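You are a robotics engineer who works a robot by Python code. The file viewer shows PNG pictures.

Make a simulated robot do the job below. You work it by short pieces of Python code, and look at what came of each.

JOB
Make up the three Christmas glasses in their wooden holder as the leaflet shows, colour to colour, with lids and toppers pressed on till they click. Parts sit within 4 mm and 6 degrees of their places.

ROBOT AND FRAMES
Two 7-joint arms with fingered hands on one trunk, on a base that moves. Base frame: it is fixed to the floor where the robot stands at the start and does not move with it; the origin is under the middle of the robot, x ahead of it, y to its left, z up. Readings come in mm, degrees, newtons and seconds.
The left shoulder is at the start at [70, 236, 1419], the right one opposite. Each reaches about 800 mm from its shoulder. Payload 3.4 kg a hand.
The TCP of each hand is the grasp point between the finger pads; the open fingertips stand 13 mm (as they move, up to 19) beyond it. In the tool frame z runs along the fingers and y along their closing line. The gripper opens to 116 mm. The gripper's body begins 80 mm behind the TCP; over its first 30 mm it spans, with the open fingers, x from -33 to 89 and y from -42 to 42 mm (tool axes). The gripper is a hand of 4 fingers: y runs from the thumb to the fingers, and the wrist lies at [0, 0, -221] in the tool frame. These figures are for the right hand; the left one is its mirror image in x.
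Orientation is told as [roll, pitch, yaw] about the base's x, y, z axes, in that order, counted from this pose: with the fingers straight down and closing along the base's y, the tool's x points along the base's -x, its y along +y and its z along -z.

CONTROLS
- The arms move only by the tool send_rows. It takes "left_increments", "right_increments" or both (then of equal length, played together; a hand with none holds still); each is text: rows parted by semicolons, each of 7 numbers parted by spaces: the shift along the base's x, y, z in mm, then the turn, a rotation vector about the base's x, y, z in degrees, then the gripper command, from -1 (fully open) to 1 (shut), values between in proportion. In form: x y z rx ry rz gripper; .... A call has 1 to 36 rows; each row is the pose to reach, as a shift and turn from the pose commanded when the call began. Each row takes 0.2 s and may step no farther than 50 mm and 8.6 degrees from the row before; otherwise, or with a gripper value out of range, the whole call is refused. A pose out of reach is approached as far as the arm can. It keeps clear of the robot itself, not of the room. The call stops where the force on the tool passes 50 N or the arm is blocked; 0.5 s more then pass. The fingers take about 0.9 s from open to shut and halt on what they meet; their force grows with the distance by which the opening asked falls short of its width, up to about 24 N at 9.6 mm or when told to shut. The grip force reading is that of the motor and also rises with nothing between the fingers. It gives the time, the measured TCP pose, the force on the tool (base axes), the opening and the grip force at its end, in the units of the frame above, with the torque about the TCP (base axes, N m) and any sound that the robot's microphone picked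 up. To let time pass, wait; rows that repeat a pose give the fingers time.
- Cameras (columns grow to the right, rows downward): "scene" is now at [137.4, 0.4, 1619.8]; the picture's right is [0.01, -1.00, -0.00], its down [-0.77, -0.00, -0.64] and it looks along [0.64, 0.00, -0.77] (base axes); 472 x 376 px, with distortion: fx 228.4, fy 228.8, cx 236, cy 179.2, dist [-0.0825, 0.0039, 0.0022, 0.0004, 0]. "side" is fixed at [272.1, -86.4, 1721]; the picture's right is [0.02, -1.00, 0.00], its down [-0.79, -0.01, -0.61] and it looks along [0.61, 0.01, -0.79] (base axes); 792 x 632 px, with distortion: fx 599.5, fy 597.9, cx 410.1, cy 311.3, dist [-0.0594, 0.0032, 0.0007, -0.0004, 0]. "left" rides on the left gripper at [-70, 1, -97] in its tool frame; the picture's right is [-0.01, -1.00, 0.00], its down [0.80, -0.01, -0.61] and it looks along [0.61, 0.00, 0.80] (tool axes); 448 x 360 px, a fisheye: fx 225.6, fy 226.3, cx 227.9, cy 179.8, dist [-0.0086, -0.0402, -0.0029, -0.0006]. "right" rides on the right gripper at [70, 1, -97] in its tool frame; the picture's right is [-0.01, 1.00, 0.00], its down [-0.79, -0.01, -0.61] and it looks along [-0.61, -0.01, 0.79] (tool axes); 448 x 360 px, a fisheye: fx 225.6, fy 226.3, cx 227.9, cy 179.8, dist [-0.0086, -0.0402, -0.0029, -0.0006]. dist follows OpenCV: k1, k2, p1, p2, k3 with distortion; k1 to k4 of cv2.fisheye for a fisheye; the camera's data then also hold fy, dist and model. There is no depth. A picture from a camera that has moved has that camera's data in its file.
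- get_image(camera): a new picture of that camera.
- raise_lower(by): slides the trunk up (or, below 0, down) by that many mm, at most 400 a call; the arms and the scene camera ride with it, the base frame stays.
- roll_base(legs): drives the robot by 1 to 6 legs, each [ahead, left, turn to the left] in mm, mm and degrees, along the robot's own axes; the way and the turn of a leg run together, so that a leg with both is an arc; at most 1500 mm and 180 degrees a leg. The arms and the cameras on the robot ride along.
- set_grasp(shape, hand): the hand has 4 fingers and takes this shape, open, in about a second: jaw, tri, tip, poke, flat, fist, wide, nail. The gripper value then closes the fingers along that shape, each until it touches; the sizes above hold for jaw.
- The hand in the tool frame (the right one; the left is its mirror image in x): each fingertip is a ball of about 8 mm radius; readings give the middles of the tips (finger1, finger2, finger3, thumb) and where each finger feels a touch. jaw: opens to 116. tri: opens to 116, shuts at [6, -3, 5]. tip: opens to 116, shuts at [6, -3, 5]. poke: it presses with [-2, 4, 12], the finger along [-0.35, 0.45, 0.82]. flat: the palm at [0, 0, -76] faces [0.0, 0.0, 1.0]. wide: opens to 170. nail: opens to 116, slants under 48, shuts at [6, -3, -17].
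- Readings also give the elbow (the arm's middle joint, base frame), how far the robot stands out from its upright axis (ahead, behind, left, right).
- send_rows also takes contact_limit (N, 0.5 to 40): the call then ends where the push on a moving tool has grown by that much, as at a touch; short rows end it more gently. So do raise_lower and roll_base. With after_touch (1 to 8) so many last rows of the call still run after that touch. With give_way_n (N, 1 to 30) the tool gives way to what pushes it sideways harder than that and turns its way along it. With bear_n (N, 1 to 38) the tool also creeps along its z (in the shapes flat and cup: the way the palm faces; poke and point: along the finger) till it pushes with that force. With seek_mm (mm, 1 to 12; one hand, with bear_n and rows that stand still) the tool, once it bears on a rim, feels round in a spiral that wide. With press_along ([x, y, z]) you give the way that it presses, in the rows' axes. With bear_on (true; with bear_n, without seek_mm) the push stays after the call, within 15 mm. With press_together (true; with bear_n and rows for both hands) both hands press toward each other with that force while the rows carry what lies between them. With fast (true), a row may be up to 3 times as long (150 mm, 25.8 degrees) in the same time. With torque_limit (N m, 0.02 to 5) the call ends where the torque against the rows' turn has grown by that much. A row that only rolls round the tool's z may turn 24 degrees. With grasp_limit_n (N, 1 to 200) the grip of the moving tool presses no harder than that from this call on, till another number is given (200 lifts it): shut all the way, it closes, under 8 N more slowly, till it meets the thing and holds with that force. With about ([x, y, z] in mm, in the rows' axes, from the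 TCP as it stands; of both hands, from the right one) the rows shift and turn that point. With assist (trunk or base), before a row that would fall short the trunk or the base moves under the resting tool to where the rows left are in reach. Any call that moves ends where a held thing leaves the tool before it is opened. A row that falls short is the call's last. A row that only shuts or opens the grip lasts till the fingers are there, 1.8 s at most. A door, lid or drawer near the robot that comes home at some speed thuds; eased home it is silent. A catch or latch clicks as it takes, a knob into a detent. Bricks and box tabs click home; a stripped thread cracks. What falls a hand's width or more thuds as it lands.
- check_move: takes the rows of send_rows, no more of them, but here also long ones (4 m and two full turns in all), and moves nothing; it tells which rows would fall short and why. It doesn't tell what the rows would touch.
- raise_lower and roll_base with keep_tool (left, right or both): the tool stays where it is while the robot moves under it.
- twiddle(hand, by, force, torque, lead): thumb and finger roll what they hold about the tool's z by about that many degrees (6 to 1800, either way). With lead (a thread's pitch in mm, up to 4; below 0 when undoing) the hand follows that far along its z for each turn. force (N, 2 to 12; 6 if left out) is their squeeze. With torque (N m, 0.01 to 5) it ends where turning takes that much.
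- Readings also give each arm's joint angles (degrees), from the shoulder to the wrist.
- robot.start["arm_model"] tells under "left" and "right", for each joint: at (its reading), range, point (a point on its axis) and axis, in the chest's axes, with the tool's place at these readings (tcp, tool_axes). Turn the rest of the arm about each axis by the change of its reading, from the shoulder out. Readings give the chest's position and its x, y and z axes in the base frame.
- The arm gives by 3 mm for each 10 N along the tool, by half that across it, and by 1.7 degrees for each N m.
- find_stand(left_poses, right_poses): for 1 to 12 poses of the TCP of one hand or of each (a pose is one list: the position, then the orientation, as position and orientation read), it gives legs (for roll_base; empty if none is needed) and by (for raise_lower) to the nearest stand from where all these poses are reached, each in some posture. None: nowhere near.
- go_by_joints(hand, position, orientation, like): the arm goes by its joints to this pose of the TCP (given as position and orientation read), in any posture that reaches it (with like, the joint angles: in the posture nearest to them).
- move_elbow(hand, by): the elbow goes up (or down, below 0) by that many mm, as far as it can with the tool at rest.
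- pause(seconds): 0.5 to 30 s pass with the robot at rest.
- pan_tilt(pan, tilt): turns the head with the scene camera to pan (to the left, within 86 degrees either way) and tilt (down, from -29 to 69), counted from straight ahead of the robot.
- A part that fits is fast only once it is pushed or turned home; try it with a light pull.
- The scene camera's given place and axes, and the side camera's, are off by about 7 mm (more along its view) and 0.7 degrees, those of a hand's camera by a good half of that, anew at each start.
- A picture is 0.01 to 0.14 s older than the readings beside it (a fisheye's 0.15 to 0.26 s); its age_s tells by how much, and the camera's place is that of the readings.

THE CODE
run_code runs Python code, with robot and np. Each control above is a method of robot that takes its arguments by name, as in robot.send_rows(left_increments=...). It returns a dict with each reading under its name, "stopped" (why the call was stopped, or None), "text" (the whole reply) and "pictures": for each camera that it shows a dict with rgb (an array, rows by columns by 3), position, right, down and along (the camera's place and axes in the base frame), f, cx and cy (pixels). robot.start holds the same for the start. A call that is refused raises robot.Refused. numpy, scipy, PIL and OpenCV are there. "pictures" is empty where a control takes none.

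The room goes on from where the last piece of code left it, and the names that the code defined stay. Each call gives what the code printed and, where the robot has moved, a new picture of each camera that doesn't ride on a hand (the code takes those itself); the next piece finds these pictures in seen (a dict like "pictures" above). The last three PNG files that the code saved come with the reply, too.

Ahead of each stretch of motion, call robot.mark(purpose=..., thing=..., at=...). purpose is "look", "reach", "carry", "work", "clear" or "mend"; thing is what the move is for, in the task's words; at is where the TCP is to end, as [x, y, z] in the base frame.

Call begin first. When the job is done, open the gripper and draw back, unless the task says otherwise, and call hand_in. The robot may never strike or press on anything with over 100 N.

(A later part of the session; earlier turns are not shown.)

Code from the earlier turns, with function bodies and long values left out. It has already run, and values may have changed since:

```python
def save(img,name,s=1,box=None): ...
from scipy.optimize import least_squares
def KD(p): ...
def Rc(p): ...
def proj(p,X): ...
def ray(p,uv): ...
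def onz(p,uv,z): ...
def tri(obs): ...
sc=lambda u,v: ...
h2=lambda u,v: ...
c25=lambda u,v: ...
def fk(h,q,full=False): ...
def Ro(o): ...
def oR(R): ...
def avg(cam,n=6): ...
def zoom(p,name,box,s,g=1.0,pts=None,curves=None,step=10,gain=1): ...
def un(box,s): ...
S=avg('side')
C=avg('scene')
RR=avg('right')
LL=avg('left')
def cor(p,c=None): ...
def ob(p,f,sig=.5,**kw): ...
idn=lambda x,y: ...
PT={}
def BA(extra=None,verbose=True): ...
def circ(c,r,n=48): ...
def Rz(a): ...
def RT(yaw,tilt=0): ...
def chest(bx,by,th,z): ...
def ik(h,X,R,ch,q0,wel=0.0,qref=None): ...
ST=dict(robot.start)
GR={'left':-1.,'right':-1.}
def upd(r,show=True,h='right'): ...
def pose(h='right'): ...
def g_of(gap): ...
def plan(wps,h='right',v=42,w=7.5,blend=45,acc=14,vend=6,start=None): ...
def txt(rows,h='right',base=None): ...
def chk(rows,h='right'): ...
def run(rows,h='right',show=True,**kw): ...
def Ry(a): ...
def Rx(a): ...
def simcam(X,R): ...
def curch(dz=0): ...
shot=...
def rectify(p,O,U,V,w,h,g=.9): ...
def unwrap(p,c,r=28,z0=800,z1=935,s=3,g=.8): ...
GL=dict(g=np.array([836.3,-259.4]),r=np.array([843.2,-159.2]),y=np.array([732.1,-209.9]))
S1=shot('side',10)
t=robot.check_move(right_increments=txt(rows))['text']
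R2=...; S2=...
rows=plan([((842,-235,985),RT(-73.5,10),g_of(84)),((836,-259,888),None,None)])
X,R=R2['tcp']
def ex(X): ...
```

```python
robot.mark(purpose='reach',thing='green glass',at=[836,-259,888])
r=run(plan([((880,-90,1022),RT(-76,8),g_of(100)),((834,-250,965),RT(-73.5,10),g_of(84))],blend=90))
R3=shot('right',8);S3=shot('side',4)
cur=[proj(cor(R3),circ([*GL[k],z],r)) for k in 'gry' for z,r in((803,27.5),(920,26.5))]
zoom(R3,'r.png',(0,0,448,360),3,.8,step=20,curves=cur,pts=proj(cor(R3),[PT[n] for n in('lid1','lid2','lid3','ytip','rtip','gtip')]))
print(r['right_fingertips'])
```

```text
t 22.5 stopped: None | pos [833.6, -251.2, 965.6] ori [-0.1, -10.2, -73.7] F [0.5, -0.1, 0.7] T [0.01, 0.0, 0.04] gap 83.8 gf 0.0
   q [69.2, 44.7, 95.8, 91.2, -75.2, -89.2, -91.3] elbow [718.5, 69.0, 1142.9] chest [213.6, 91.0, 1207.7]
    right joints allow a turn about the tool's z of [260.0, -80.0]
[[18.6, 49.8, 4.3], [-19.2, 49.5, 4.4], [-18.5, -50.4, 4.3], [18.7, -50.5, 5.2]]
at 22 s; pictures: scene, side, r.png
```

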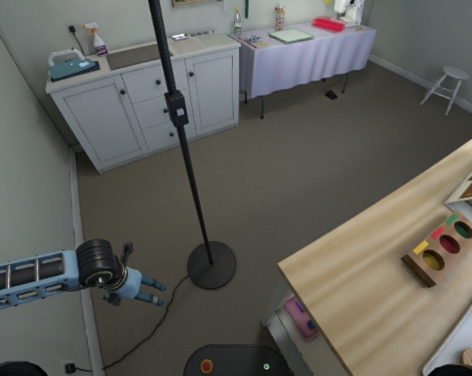

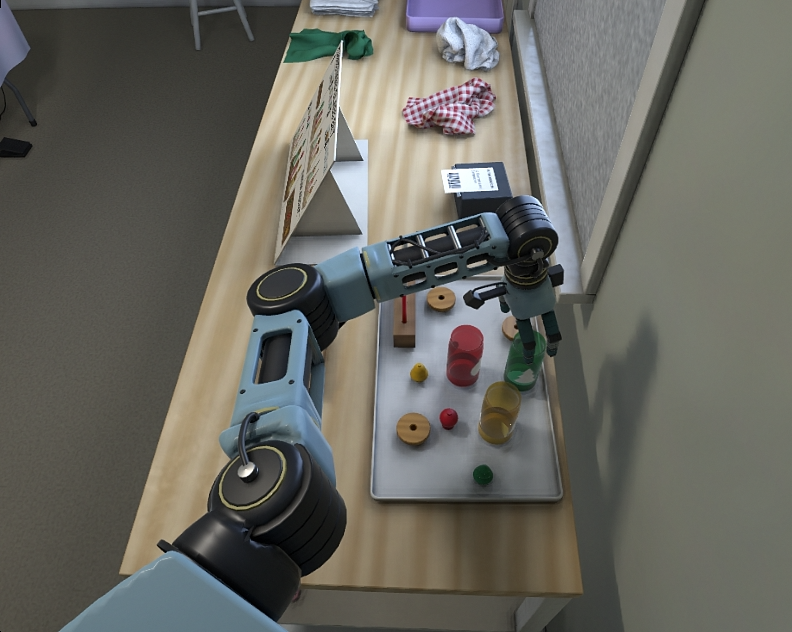

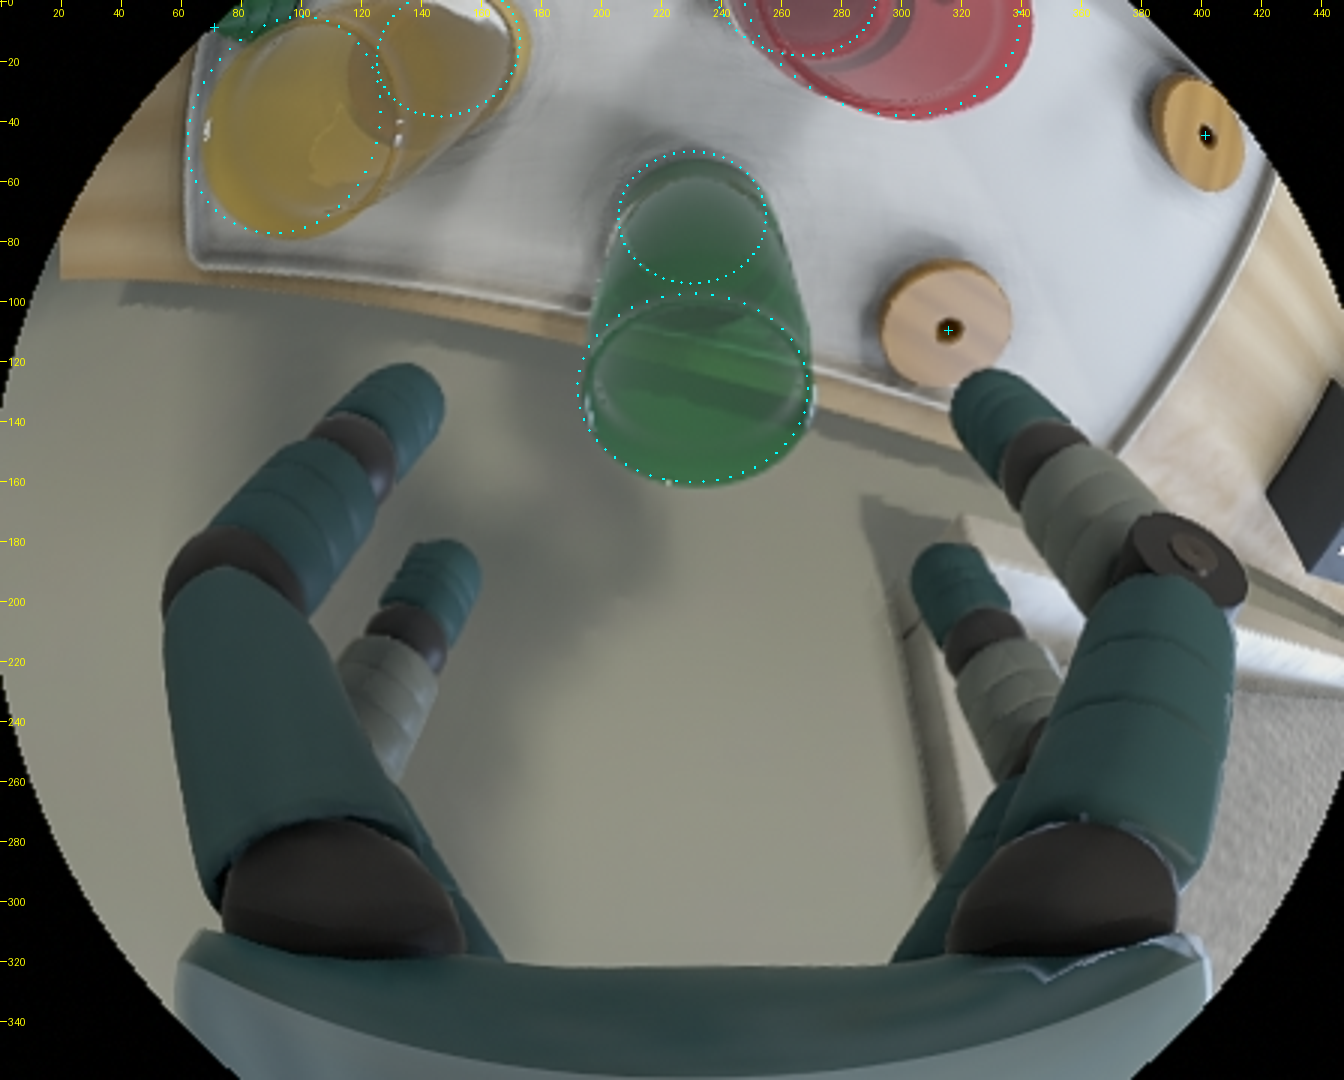

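```python
from scipy.ndimage import map_coordinates, gaussian_filter
def edges(p,c,r,arcs=((0,360),),w=3.0,n=72,minc=6,chan=None):
    pc=cor(p);img=gaussian_filter(np.asarray(p['rgb'],float),(0.5,0.5,0))
    if chan is not None: img=(img@np.array(chan))[...,None]
    out=[]
    for a in np.arange(0,360,360/n):
        if not any((a-a0)%360<=(a1-a0) for a0,a1 in arcs): continue
        e=lambda aa,rr:np.array(c,float)+rr*np.array([np.cos(np.radians(aa)),np.sin(np.radians(aa)),0])
        u,u1,u2=proj(pc,[e(a,r),e(a-1,r),e(a+1,r)]);t=(u2-u1)/np.linalg.norm(u2-u1);nn=np.array([t[1],-t[0]])
        s=np.arange(-w,w+.01,.1);pts=u+s[:,None]*nn
        pr=np.mean([np.stack([map_coordinates(img[...,k],[pts[:,1]+d*t[1],pts[:,0]+d*t[0]],order=3,mode='nearest',prefilter=False) for k in range(img.shape[2])],1) for d in(-.7,0,.7)],0)
        g=np.linalg.norm(np.gradient(pr,.1,axis=0),axis=1);i=g.argmax()
        if 0<i<len(s)-1 and g[i]>minc: out.append(pts[i])
    return np.array(out)
def fitc(obs,c,r,fixz=False,fixr=False,show=True):
    def res(x):
        o=[]
        for p,E in obs:
            pc=cor(p);K=proj(pc,circ(x[:3],x[3],360));
            d=np.linalg.norm(E[:,None]-K[None],axis=2);i=d.argmin(1);t=K[(i+1)%360]-K[i-1];t/=np.linalg.norm(t,axis=1)[:,None]
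            o.append(((E-K[i])*np.stack([t[:,1],-t[:,0]],1)).sum(1))
        return np.concatenate(o+[[(x[2]-c[2])*(100 if fixz else .01),(x[3]-r)*(100 if fixr else .01)]])
    s=least_squares(res,[*c,r],loss='soft_l1',f_scale=.4,diff_step=1e-5)
    if show: print('c',s.x[:3].round(1),'r %.2f'%s.x[3],'n',len(s.fun)-2,'med %.2f'%np.median(np.abs(s.fun)))
    return s.x[:3],s.x[3]
def facing(p,c):
    d=np.array(c[:2])-p['position'][:2];return np.degrees(np.arctan2(d[1],d[0]))
def fitauto(ps,c,r,half=95,w=3,**kw):
    for it in range(2):
        obs=[(p,edges(p,c,r,[(facing(p,c)-half,facing(p,c)+half)],w=w if it==0 else 1.8,minc=3)) for p in ps]
        c,r=fitc([o for o in obs if len(o[1])],c,r,show=it==1,**kw)
    return c,r
cg,rg=fitauto([R3,S1,RR,R2],[836.3,-259.4,921],26.5,half=80)
cr_,rr_=fitauto([R3,S1,RR,R2],[843.2,-159.2,921],26.5,half=80)
cy,ry=fitauto([R3,S1,RR],[733.5,-210,921],26.5,half=80)
for n,ps in (('lid3',[R3,S1]),('lid2',[R3,S1,R2]),('lid1',[S1,RR,LL])): print(n,PT[n]);fitauto(ps,PT[n],28,half=90)
for n in('hg','hr','hy'): print(n,PT[n]);fitauto([S1 if n!='hy' else S,R2,C],PT[n],29.7,half=180,w=2)
zoom(R3,'r.png',(180,35,350,175),7,.8,curves=[proj(cor(R3),circ(cg,rg))])
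```

```text
c [ 838.  -261.   919.7] r 26.56 n 122 med 0.22
c [ 845.2 -159.6  920.3] r 26.09 n 109 med 0.21
c [ 733.6 -209.6  921.4] r 28.00 n 83 med 0.41
lid3 [ 941.54 -262.62  823.18]
c [ 942.7 -262.7  820.9] r 27.90 n 70 med 0.17
lid2 [1008.73 -122.3   823.24]
c [1007.5 -121.7  824.1] r 27.84 n 104 med 0.19
lid1 [730.64 -74.59 823.19]
c [730.6 -74.5 822.3] r 27.82 n 107 med 0.19
hg [1020.95  131.45  836.9 ]
c [1021.2  131.1  837.6] r 29.76 n 216 med 0.10
hr [933.23 131.98 836.86]
c [933.1 131.9 837.5] r 29.74 n 216 med 0.10
hy [845.72 132.95 836.69]
c [845.1 132.8 837.5] r 29.80 n 213 med 0.10
at 22 s; pictures: r.png
```

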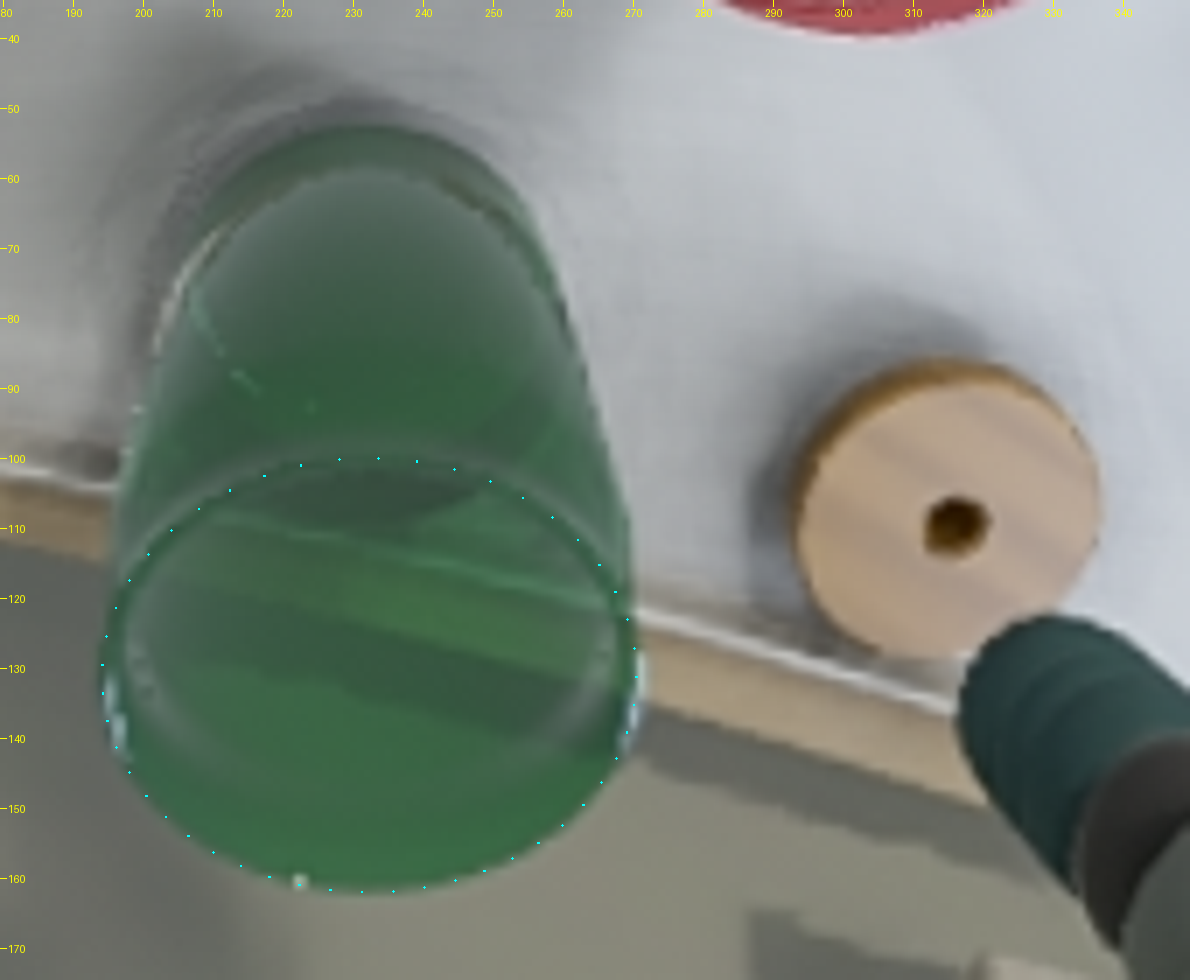

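```python
def tcp_for(P_,R,off=(0,0,5)): return np.array(P_,float)-R@np.array(off,float)
def grip(g,n=1,h='right',**kw):
    r=robot.send_rows(**{h+'_increments':'; '.join(['0 0 0 0 0 0 %.3f'%g]*n)},**kw);GR[h]=g;return upd(r,True,h)
def tipsw():
    X,R=pose();return X+np.array(ST['right_fingertips'])@R.T
Rg=RT(-73.5,10);Xg=tcp_for([837.3,-260.3,882],Rg)
r=run(plan([((836.5,-259,935),Rg,g_of(80)),(Xg,None,g_of(74))],v=30))
if not r['stopped']:
    r=grip(1,grasp_limit_n=16);print(r['right_fingertips']);print(tipsw());print(r['text'][-900:])
    R4=shot('right',6);zoom(R4,'r.png',(0,0,448,360),2,.8,step=20)
```

```text
t 23.9 stopped: None | pos [837.8, -257.9, 888.1] ori [-0.2, -9.9, -73.2] F [-0.2, -0.3, 0.1] T [-0.01, -0.01, 0.01] gap 75.6 gf 0.0
   q [64.4, 45.3, 109.1, 85.4, -72.5, -78.4, -90.2] elbow [712.7, 63.2, 1123.2] chest [213.6, 90.8, 1207.7]
    right joints allow a turn about the tool's z of [260.0, -160.0]
t 25.9 stopped: None | pos [837.9, -257.9, 888.1] ori [-0.2, -9.9, -73.2] F [0.8, 0.1, -0.1] T [0.02, 0.07, -0.02] gap 37.6 gf 11.0
   q [64.4, 45.3, 109.1, 85.4, -72.4, -78.4, -90.2] elbow [712.7, 63.2, 1123.2] chest [213.7, 90.8, 1207.6]
    right_mean force [-0.02, 0.09, 0.08]
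    right_touch [[14.1, 21.7, 4.3], [-15.2, 23.5, 4.2], [-15.0, -23.5, 4.4], [15.9, -20.8, 4.5]]
    right joints allow a turn about the tool's z of [260.0, -160.0]
[[19.7, 25.7, 4.0], [-19.5, 27.1, 4.1], [-19.2, -27.1, 4.4], [18.9, -25.2, 4.3]]
[[ 857.08 -232.57  880.68]
 [ 869.59 -269.15  887.32]
 [ 817.62 -284.55  887.16]
 [ 808.59 -248.06  880.7 ]]
1120.8]
right_position: [837.9, -257.9, 888.1]
right_orientation: [-0.2, -9.9, -73.2]
right_force: [0.8, 0.1, -0.1]
right_mean force: [-0.02, 0.09, 0.08]
right_wrist_torque: [0.02, 0.07, -0.02]
right_finger_gap: 37.6
right_finger_force: 11.0
right_shape: jaw
right_fingertips: [[19.7, 25.7, 4.0], [-19.5, 27.1, 4.1], [-19.2, -27.1, 4.4], [18.9, -25.2, 4.3]]
right_touch: [[14.1, 21.7, 4.3], [-15.2, 23.5, 4.2], [-15.0, -23.5, 4.4], [15.9, -20.8, 4.5]]
right_joint angles: [64.4, 45.3, 109.1, 85.4, -72.4, -78.4, -90.2]
right_elbow: [712.7, 63.2, 1123.2]
right joints allow a turn about the tool's z of: [260.0, -160.0]
trunk travel left (down, up): [-715.0, 225.0]
robot x, y, heading: [212.7, 91.1, 60.5]
stands out: [384.0, 263.0, 557.0, 774.0]
chest position: [213.7, 90.8, 1207.6]
chest axes: [[0.494, 0.8695, -0.0011], [-0.8695, 0.494, 0.0009], [0.0013, 0.0005, 1.0]]
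head pan, tilt: [0.3, 49.7]
at 26 s; pictures: scene, side, r.png
```

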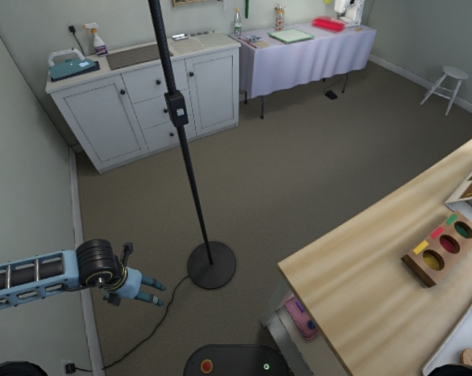

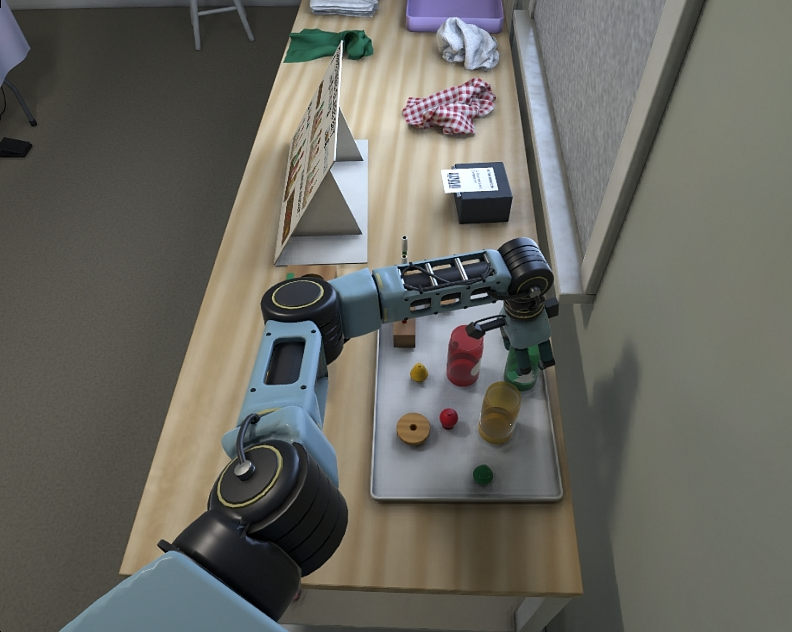

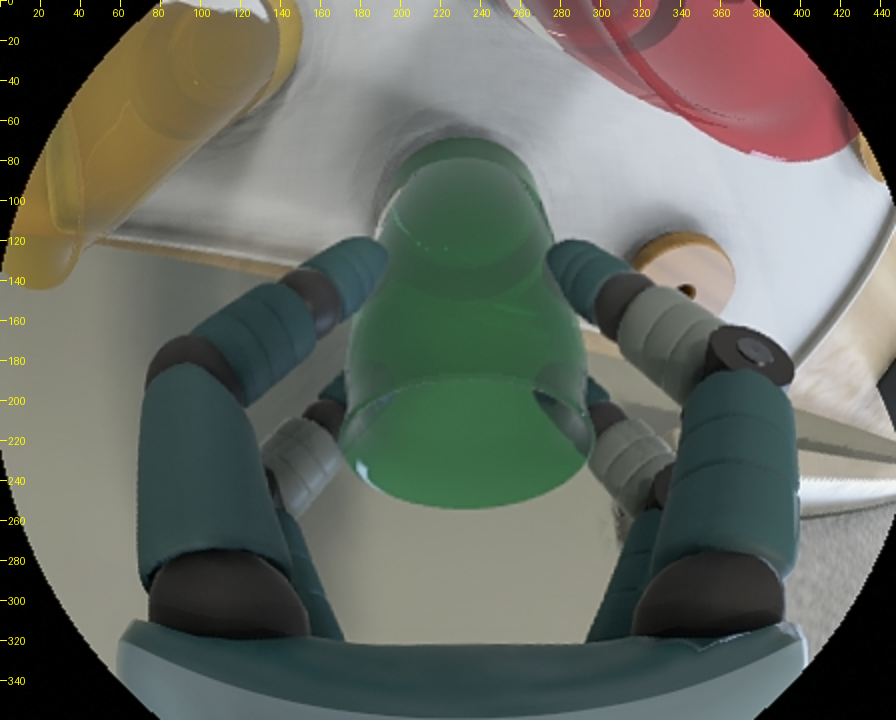

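```python
c4,r4=fitauto([R4],[838,-259.5,921],26.3,half=70,fixr=True)
c4b,r4b=fitauto([R4,R3],[838,-260,921],26.3,half=70)
X,R=pose();print('rim in tool',R.T@(c4-X))
# bottom (near side)
for p in (R3,R4,S1,RR):
    f=facing(p,cg)+180;E=edges(p,[838,-260.3,812],27.3,[(f-70,f+70)],w=4,minc=3);fitc([(p,E)],[838,-260.3,812],27.3,fixr=True)
save(np.vstack([unwrap(p,[837.6,-260.5],27.5)[60:210,360:780] for p in (S1,RR)]),'u1.png',2.5)
zoom(R4,'r.png',(150,45,320,265),5,.8,curves=[proj(cor(R4),circ(c4,r4)),proj(cor(R4),circ([c4[0],c4[1],803],27.5)),proj(cor(R4),circ([c4[0],c4[1],813],27.5))])
```

```text
c [ 840.1 -263.2  918.4] r 26.30 n 28 med 0.16
c [ 838.3 -260.6  919.3] r 27.17 n 53 med 0.20
rim in tool [-10.82   0.43 -28.88]
c [ 838.  -258.5  812.2] r 27.30 n 25 med 0.20
c [ 837.2 -255.4  820.6] r 27.30 n 25 med 0.14
c [ 771.3 -240.6  925.6] r 27.30 n 27 med 0.76
c [ 802.2 -256.1  838.1] r 27.30 n 27 med 0.16
at 26 s; pictures: u1.png, r.png
```

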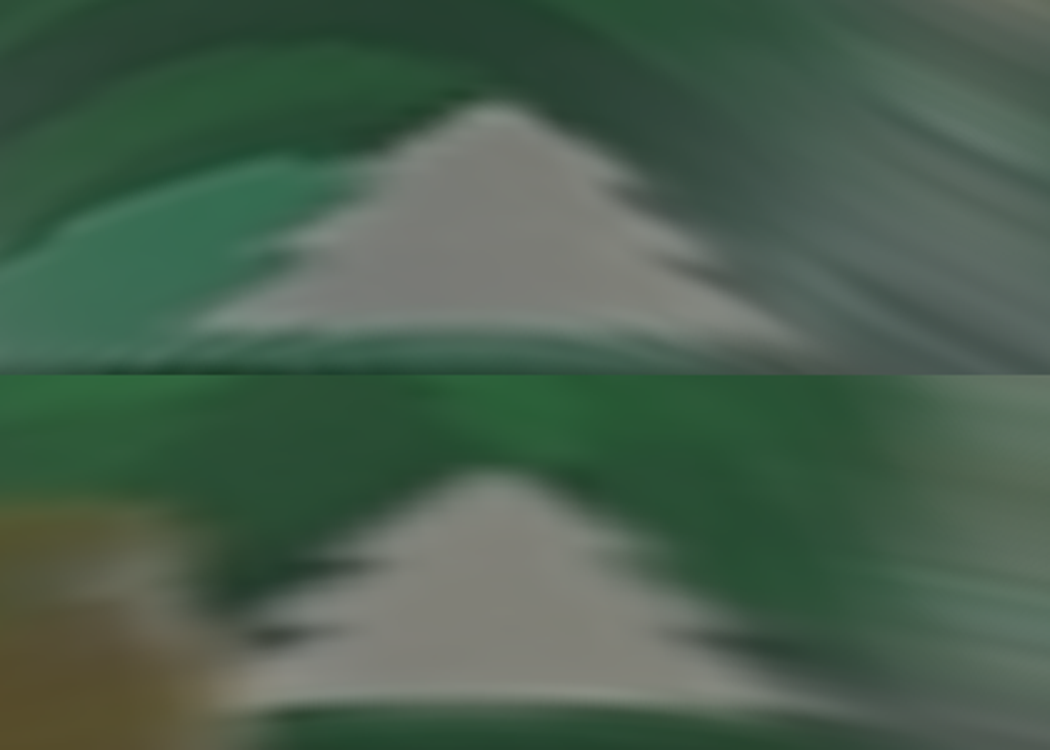

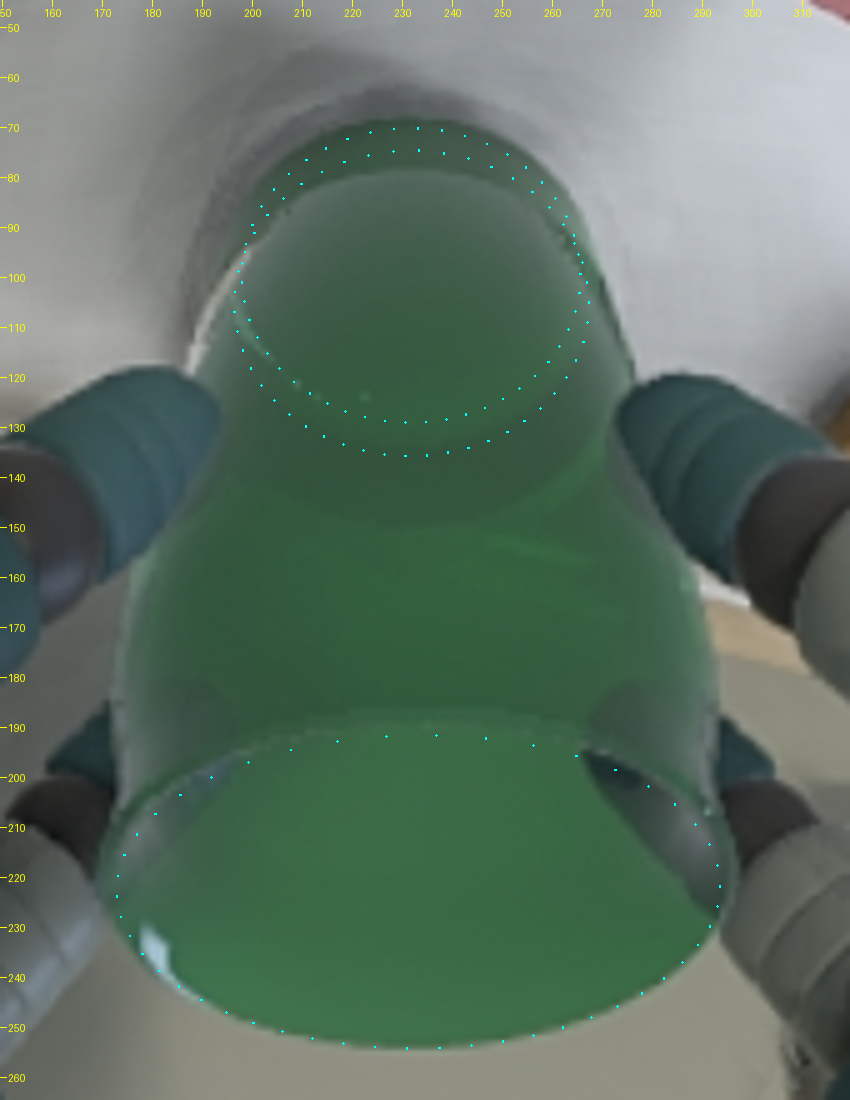

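```python
E=np.array([(169.3,222),(297.2,221),(234,186.3),(234,254.2)])
for r_ in (26,26.5,27,27.5): fitc([(R4,E)],[838,-260,921],r_,fixr=True)
X,R=pose();Rp=RT(10.3,10)
axis_pt=tipsw().mean(0)+R@np.array([-0.8,0,0]);print(axis_pt)
bot_t=R.T@(np.array([axis_pt[0],axis_pt[1],803.])-X);print('bottom in tool',bot_t)
HG=np.array([1021.1,131.2]);HR=np.array([933.1,131.9]);HY=np.array([845.3,132.8])
Rp=Rz(83.5)@R;Xp=tcp_for([*HG,852],Rp,bot_t);print(Xp,oR(Rp))
rows=plan([((838,-258,1030),None,None),((850,-15,1025),Rz(40)@R,None),(Xp+[-15,-5,45],Rp,None),(Xp,None,None)],blend=35,v=38);chk(rows)
for X_,R_,g in rows: print((X_+R_@bot_t).round(),end=' ')
```

```text
c [ 838.1 -257.1  921.3] r 26.00 n 4 med 0.02
c [ 838.6 -258.6  920.4] r 26.50 n 4 med 0.02
c [ 839.  -260.1  919.5] r 27.00 n 4 med 0.02
c [ 839.5 -261.5  918.6] r 27.50 n 4 med 0.02
[ 838.45 -259.34  884.1 ]
bottom in tool [13.12  0.4  84.1 ]
[1019.61  130.82  937.1 ] [-0.2 -9.9 10.3]
20 rows: every row is in reach
right fingertips at the last pose, as now bent (base frame): [[997.0, 153.0, 929.0], [1033.0, 161.0, 936.0], [1043.0, 107.0, 936.0], [1005.0, 103.0, 929.0]]
[ 838. -259.  815.] [ 838. -259.  841.] [ 839. -259.  877.] [ 839. -259.  914.] [ 839. -242.  942.] [ 841. -206.  944.] [ 843. -169.  943.] [ 845. -132.  942.] [847. -95. 942.] [849. -58. 941.] [856. -22. 939.] [874.   5. 934.] [900.  29. 926.] [926.  53. 919.] [952.  76. 912.] [978. 100. 905.] [1000.  120.  896.] [1012.  128.  878.] [1018.  130.  861.] [1021.  131.  852.]
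at 26 s; pictures: scene, side
```

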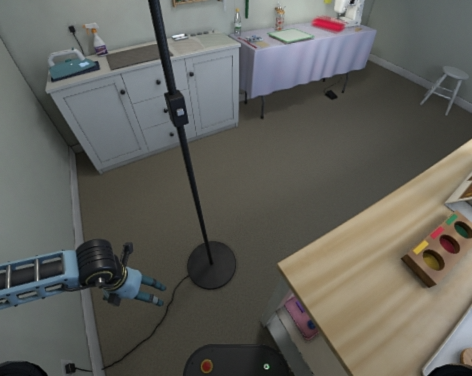

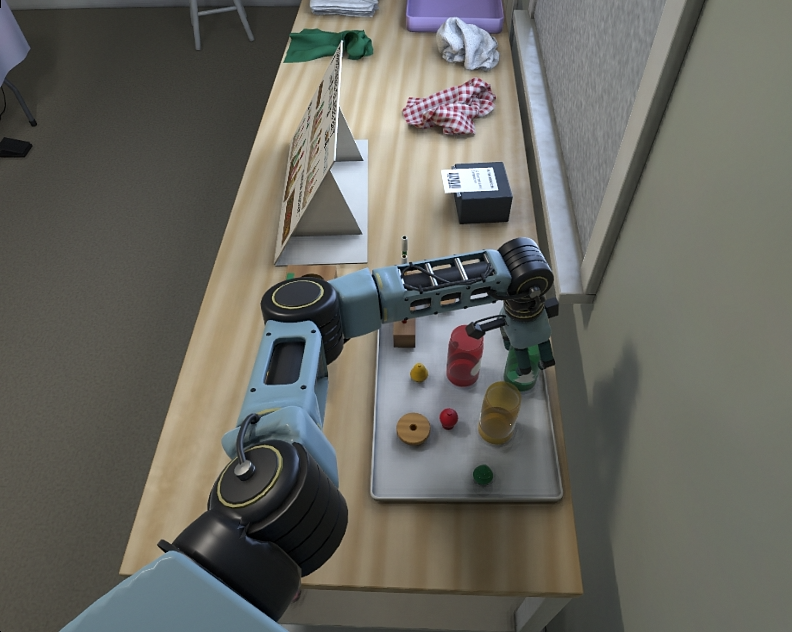

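```python
robot.mark(purpose='carry',thing='green glass',at=(Xp-[0,0,42]).round().tolist())
r=run(rows);print(r['right_fingertips'],r.get('right_touch'))
R5=shot('right',6);S5=shot('side',4)
X,R=pose();b=X+R@bot_t;print('bottom',b)
cur=lambda p:[proj(cor(p),circ([*HG,837.5],29.75)),proj(cor(p),circ(b+[0,0,10],27.5))]
zoom(R5,'r.png',(130,20,340,265),4,.8,curves=cur(R5))
zoom(S5,'s.png',(255,200,365,330),7,.8,curves=cur(S5))
```

```text
t 30.4 stopped: None | pos [1019.2, 130.5, 936.9] ori [0.0, -9.8, 9.9] F [0.2, 0.0, -2.0] T [0.03, 0.03, 0.01] gap 37.1 gf 16.0
   q [75.7, 21.6, 82.6, 55.8, -67.4, -83.9, -115.7] elbow [679.9, 177.6, 1151.3] chest [214.6, 92.0, 1207.5]
    right_touch [[14.6, 20.9, 4.7], [-15.9, 22.8, 3.8], [-16.1, -23.0, 3.9], [15.4, -21.0, 3.8]]
    right joints allow a turn about the tool's z of [290.0, -60.0]
[[18.8, 24.6, 4.1], [-19.5, 27.1, 4.1], [-18.5, -25.3, 3.6], [18.9, -24.3, 4.0]] [[14.6, 20.9, 4.7], [-15.9, 22.8, 3.8], [-16.1, -23.0, 3.9], [15.4, -21.0, 3.8]]
bottom [1020.5   131.14  851.8 ]
at 30 s; pictures: scene, side, r.png, s.png
```

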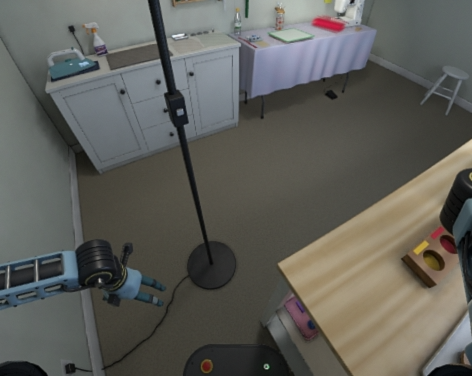

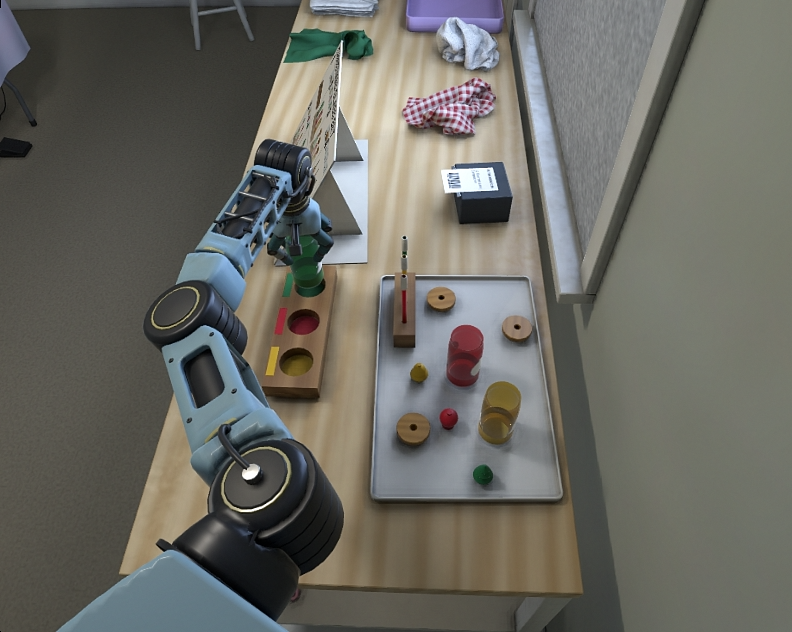

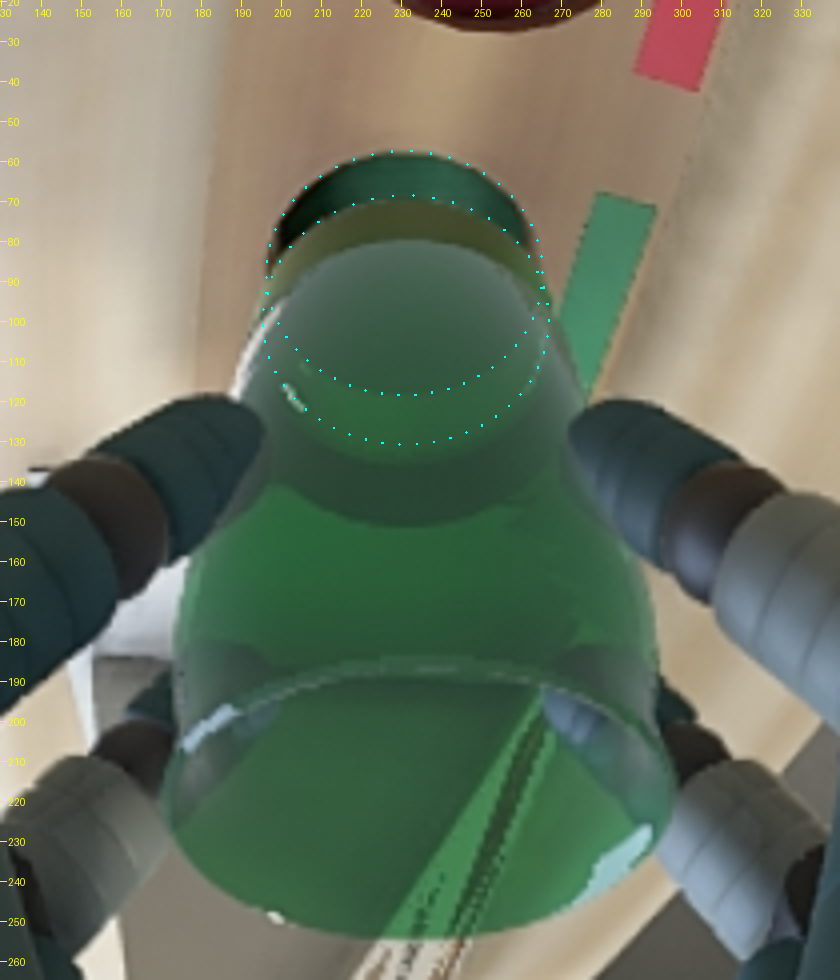

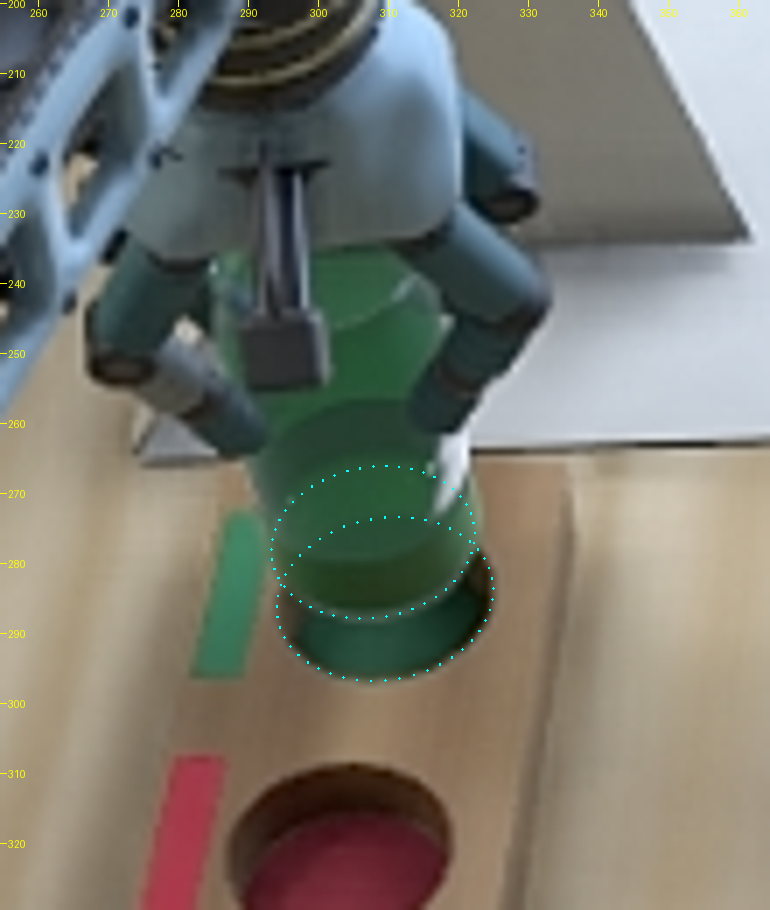

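```python
def line(d,step=5,g=None,h='right'):
    X,R=pose(h);d=np.array(d,float);n=int(np.ceil(np.linalg.norm(d)/step))
    return [(X+d*(i+1)/n,R,GR[h] if g is None else g) for i in range(n)]
X,R=pose();rows=[(X+[0.7,-0.2,-5*(i+1)],R,1.) for i in range(10)]
r=run(rows,contact_limit=4)
X,R=pose();print('bottom',X+R@bot_t,r['right_fingertips'])
R6=shot('right',4);zoom(R6,'r.png',(130,20,340,265),3,.8,curves=[proj(cor(R6),circ([*HG,837.5],29.75))])
```

```text
t 32.3 stopped: stopped in row 7 (right hand): the force on the tool changed by as much as was asked; the commanded pose now lies on the row's line, as far along as the tool got | pos [1019.9, 129.1, 911.5] ori [0.0, -9.8, 9.9] F [0.3, -0.2, -0.7] T [0.05, 0.03, -0.01] gap 37.1 gf 16.0
   q [72.9, 21.9, 84.2, 54.3, -65.6, -81.5, -115.1] elbow [683.9, 173.7, 1141.6] chest [214.2, 92.1, 1207.5]
    right_touch [[15.0, 20.8, 4.5], [-16.2, 22.7, 2.9], [-16.2, -21.8, 3.7], [15.7, -19.7, 4.3]]
    right joints allow a turn about the tool's z of [290.0, -60.0]
    stopped in row 7 (right hand) the force on the tool changed by as much as was asked; the commanded pose now lies on the row's line, as far along as the tool got
bottom [1021.2   129.74  826.4 ] [[18.8, 24.6, 4.1], [-19.5, 27.1, 4.1], [-18.5, -25.3, 3.6], [18.9, -24.3, 4.0]]
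at 32 s; pictures: scene, side, r.png
```

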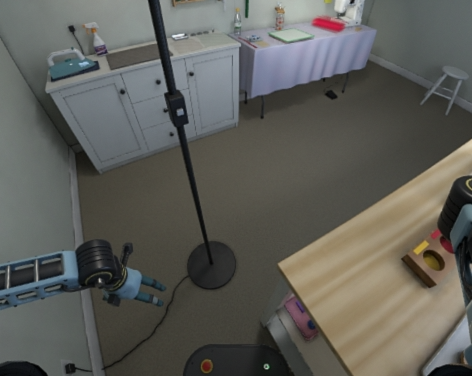

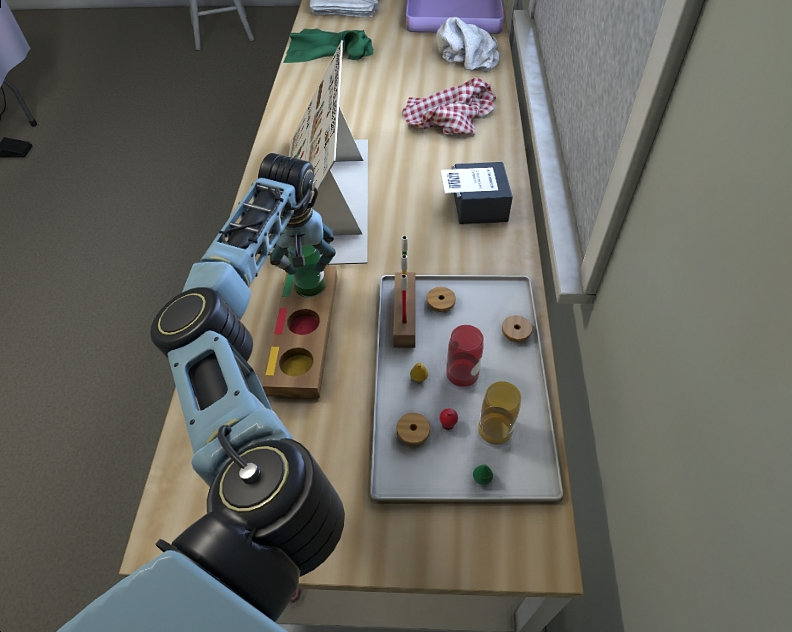

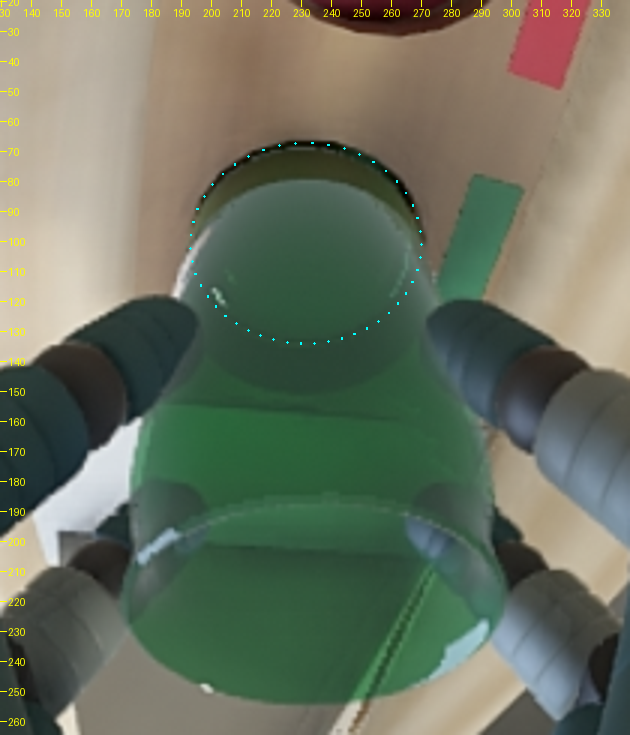

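```python
S6=shot('side',8);R6=shot('right',8)
zoom(S6,'s.png',(280,250,340,305),16,.7,step=5)
zoom(R6,'r.png',(175,50,290,130),9,.6,step=5)
# depth of the holes from the earlier pictures
for n,H in (('r',HR),('y',HY)):
    obs=[(p,edges(p,[*H,818],29.5,[(facing(p,H)-50,facing(p,H)+50)],w=2.5,minc=2,chan=[1,-1,0] if n=='r' else [0,1,-1])) for p in (S,R2)]
    fitc(obs,[*H,818],29.75,fixr=True)
    for p,E in obs:
        zs=np.arange(805,835,.5);print(p['cam'],zs[np.argmin([np.median([abs(np.linalg.norm(onz(cor(p),e,z)[:2]-H)-29.75) for e in E]) for z in zs])])
```

```text
c [932.5 133.  813.7] r 29.75 n 40 med 0.10
side 813.5
right 809.0
c [845.3 133.3 812.8] r 29.75 n 40 med 0.14
side 813.5
right 812.5
at 32 s; pictures: s.png, r.png
```

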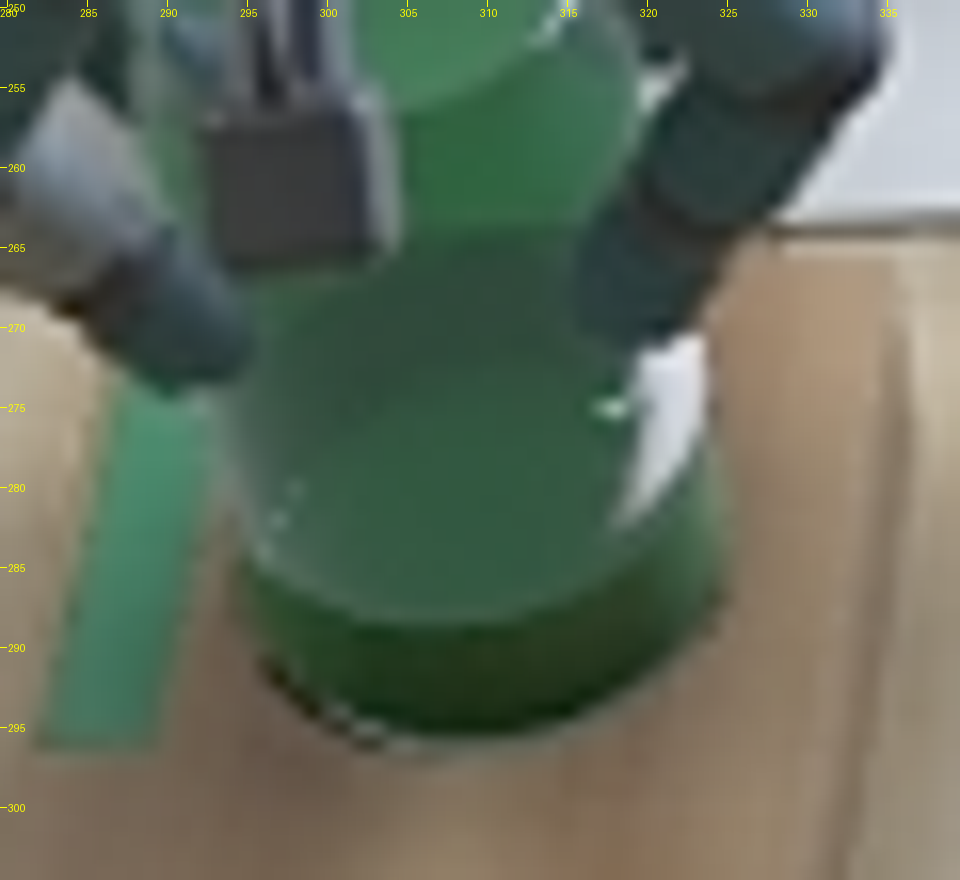

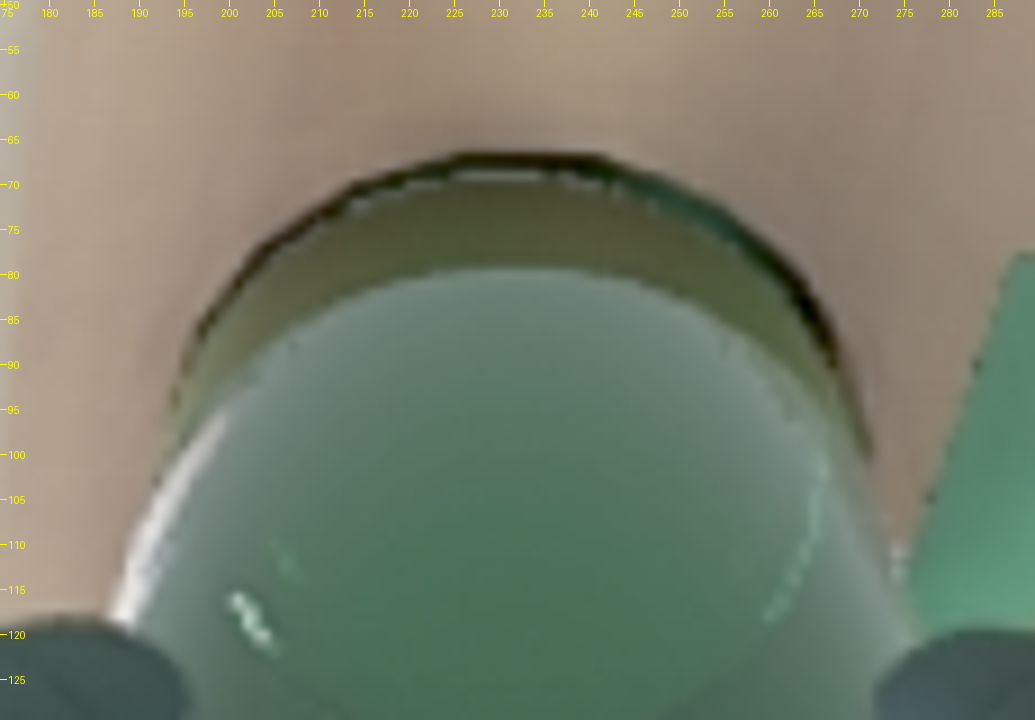

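```python
f=un((175,50),9);pc=cor(R6)
Eh=edges(R6,[*HG,837.5],30.2,[(115,265)],w=1.2,minc=3)
ch,rh=fitc([(R6,Eh)],[*HG,837.5],29.75,fixz=True)
ch,rh=fitc([(R6,Eh)],[*HG,837.5],29.75,fixz=True,fixr=True)
Eg=np.array([f(*a) for a in [(175,410),(205,332),(285,247),(355,204),(440,175),(510,170),(600,178),(680,211),(745,255),(800,318),(830,370)]])
for z in (836,839): fitc([(R6,Eg)],[*HG,z],28,fixz=True)
```

```text
c [1020.7  131.2  837.5] r 30.31 n 31 med 0.10
c [1020.   131.1  837.5] r 29.75 n 31 med 0.17
c [1022.2  130.9  836. ] r 29.40 n 11 med 0.10
c [1020.7  130.6  839. ] r 28.84 n 11 med 0.10
at 32 s; pictures: none, as the robot has not moved
```

```python
X,R=pose();rows=[(X+[-1.0,1.3,1.0],R,1.),(X+[-1.0,1.3,-1.0],R,1.)]+[(X+[-1.0,1.3,-5-4*i],R,1.) for i in range(7)]
r=run(rows,contact_limit=4)
X,R=pose();print('bottom',X+R@bot_t,r['right_fingertips'])
R6=shot('right',4);zoom(R6,'r.png',(130,20,340,265),3,.8,curves=[proj(cor(R6),circ([*HG,837.5],29.75))])
```

```text
t 34.4 stopped: stopped in row 8 (right hand): the force on the tool changed by as much as was asked; the commanded pose now lies on the row's line, as far along as the tool got | pos [1017.0, 130.2, 898.2] ori [0.0, -9.8, 9.9] F [-0.3, -1.2, 0.8] T [-0.01, 0.06, 0.0] gap 36.6 gf 16.3
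   q [71.2, 21.7, 84.8, 53.8, -64.5, -80.4, -114.7] elbow [677.2, 171.2, 1132.6] chest [214.2, 92.0, 1207.4]
    right_touch [[14.5, 20.9, 4.8], [-16.1, 23.3, 4.4], [-16.3, -23.1, 3.3], [16.0, -19.6, 5.3]]
    right joints allow a turn about the tool's z of [290.0, -60.0]
    stopped in row 8 (right hand) the force on the tool changed by as much as was asked; the commanded pose now lies on the row's line, as far along as the tool got
bottom [1018.3   130.84  813.1 ] [[18.8, 24.6, 4.1], [-19.5, 27.1, 4.1], [-18.5, -25.3, 3.6], [18.9, -24.3, 4.0]]
at 34 s; pictures: scene, side, r.png
```

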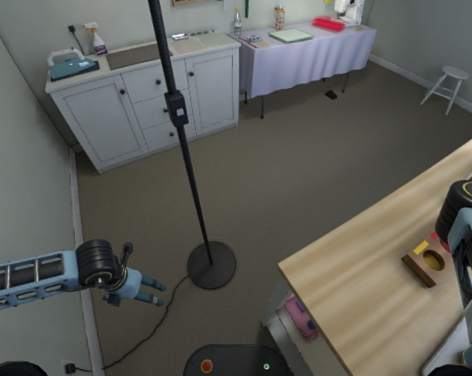

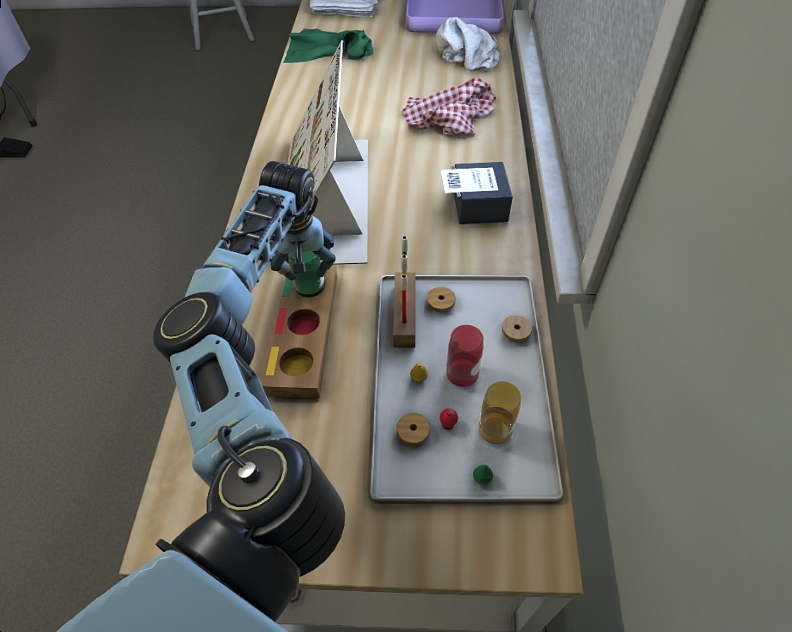

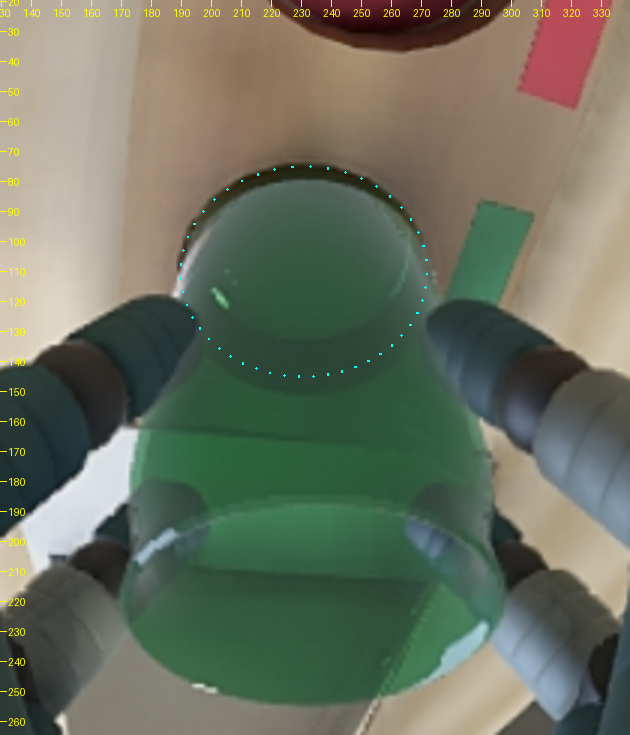

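```python
GL['r']=np.array([844.6,-159.4]);GL['y']=np.array([733.6,-209.6])
cr_,rr_=fitauto([R3,S1,RR,R2,R4],[844.6,-159.4,920.3],26.7,half=80,fixr=True)
cy,ry=fitauto([R3,S6,RR,R4],[733.6,-209.6,920.3],26.7,half=60,fixr=True)
save(np.vstack([unwrap(R2,cr_,28)[60:210,0:420],unwrap(S6,cr_,28)[60:210,540:960]]),'u1.png',2.5)
save(np.vstack([unwrap(RR,cy,28)[60:210,540:960],unwrap(R3,cy,28)[60:210,0:420],unwrap(R2,cy,28)[60:210,0:420]]),'u2.png',2.5)
```

```text
c [ 845.5 -158.8  919.8] r 26.70 n 124 med 0.36
c [ 736.5 -210.8  920. ] r 26.70 n 66 med 0.13
at 34 s; pictures: u1.png, u2.png
```

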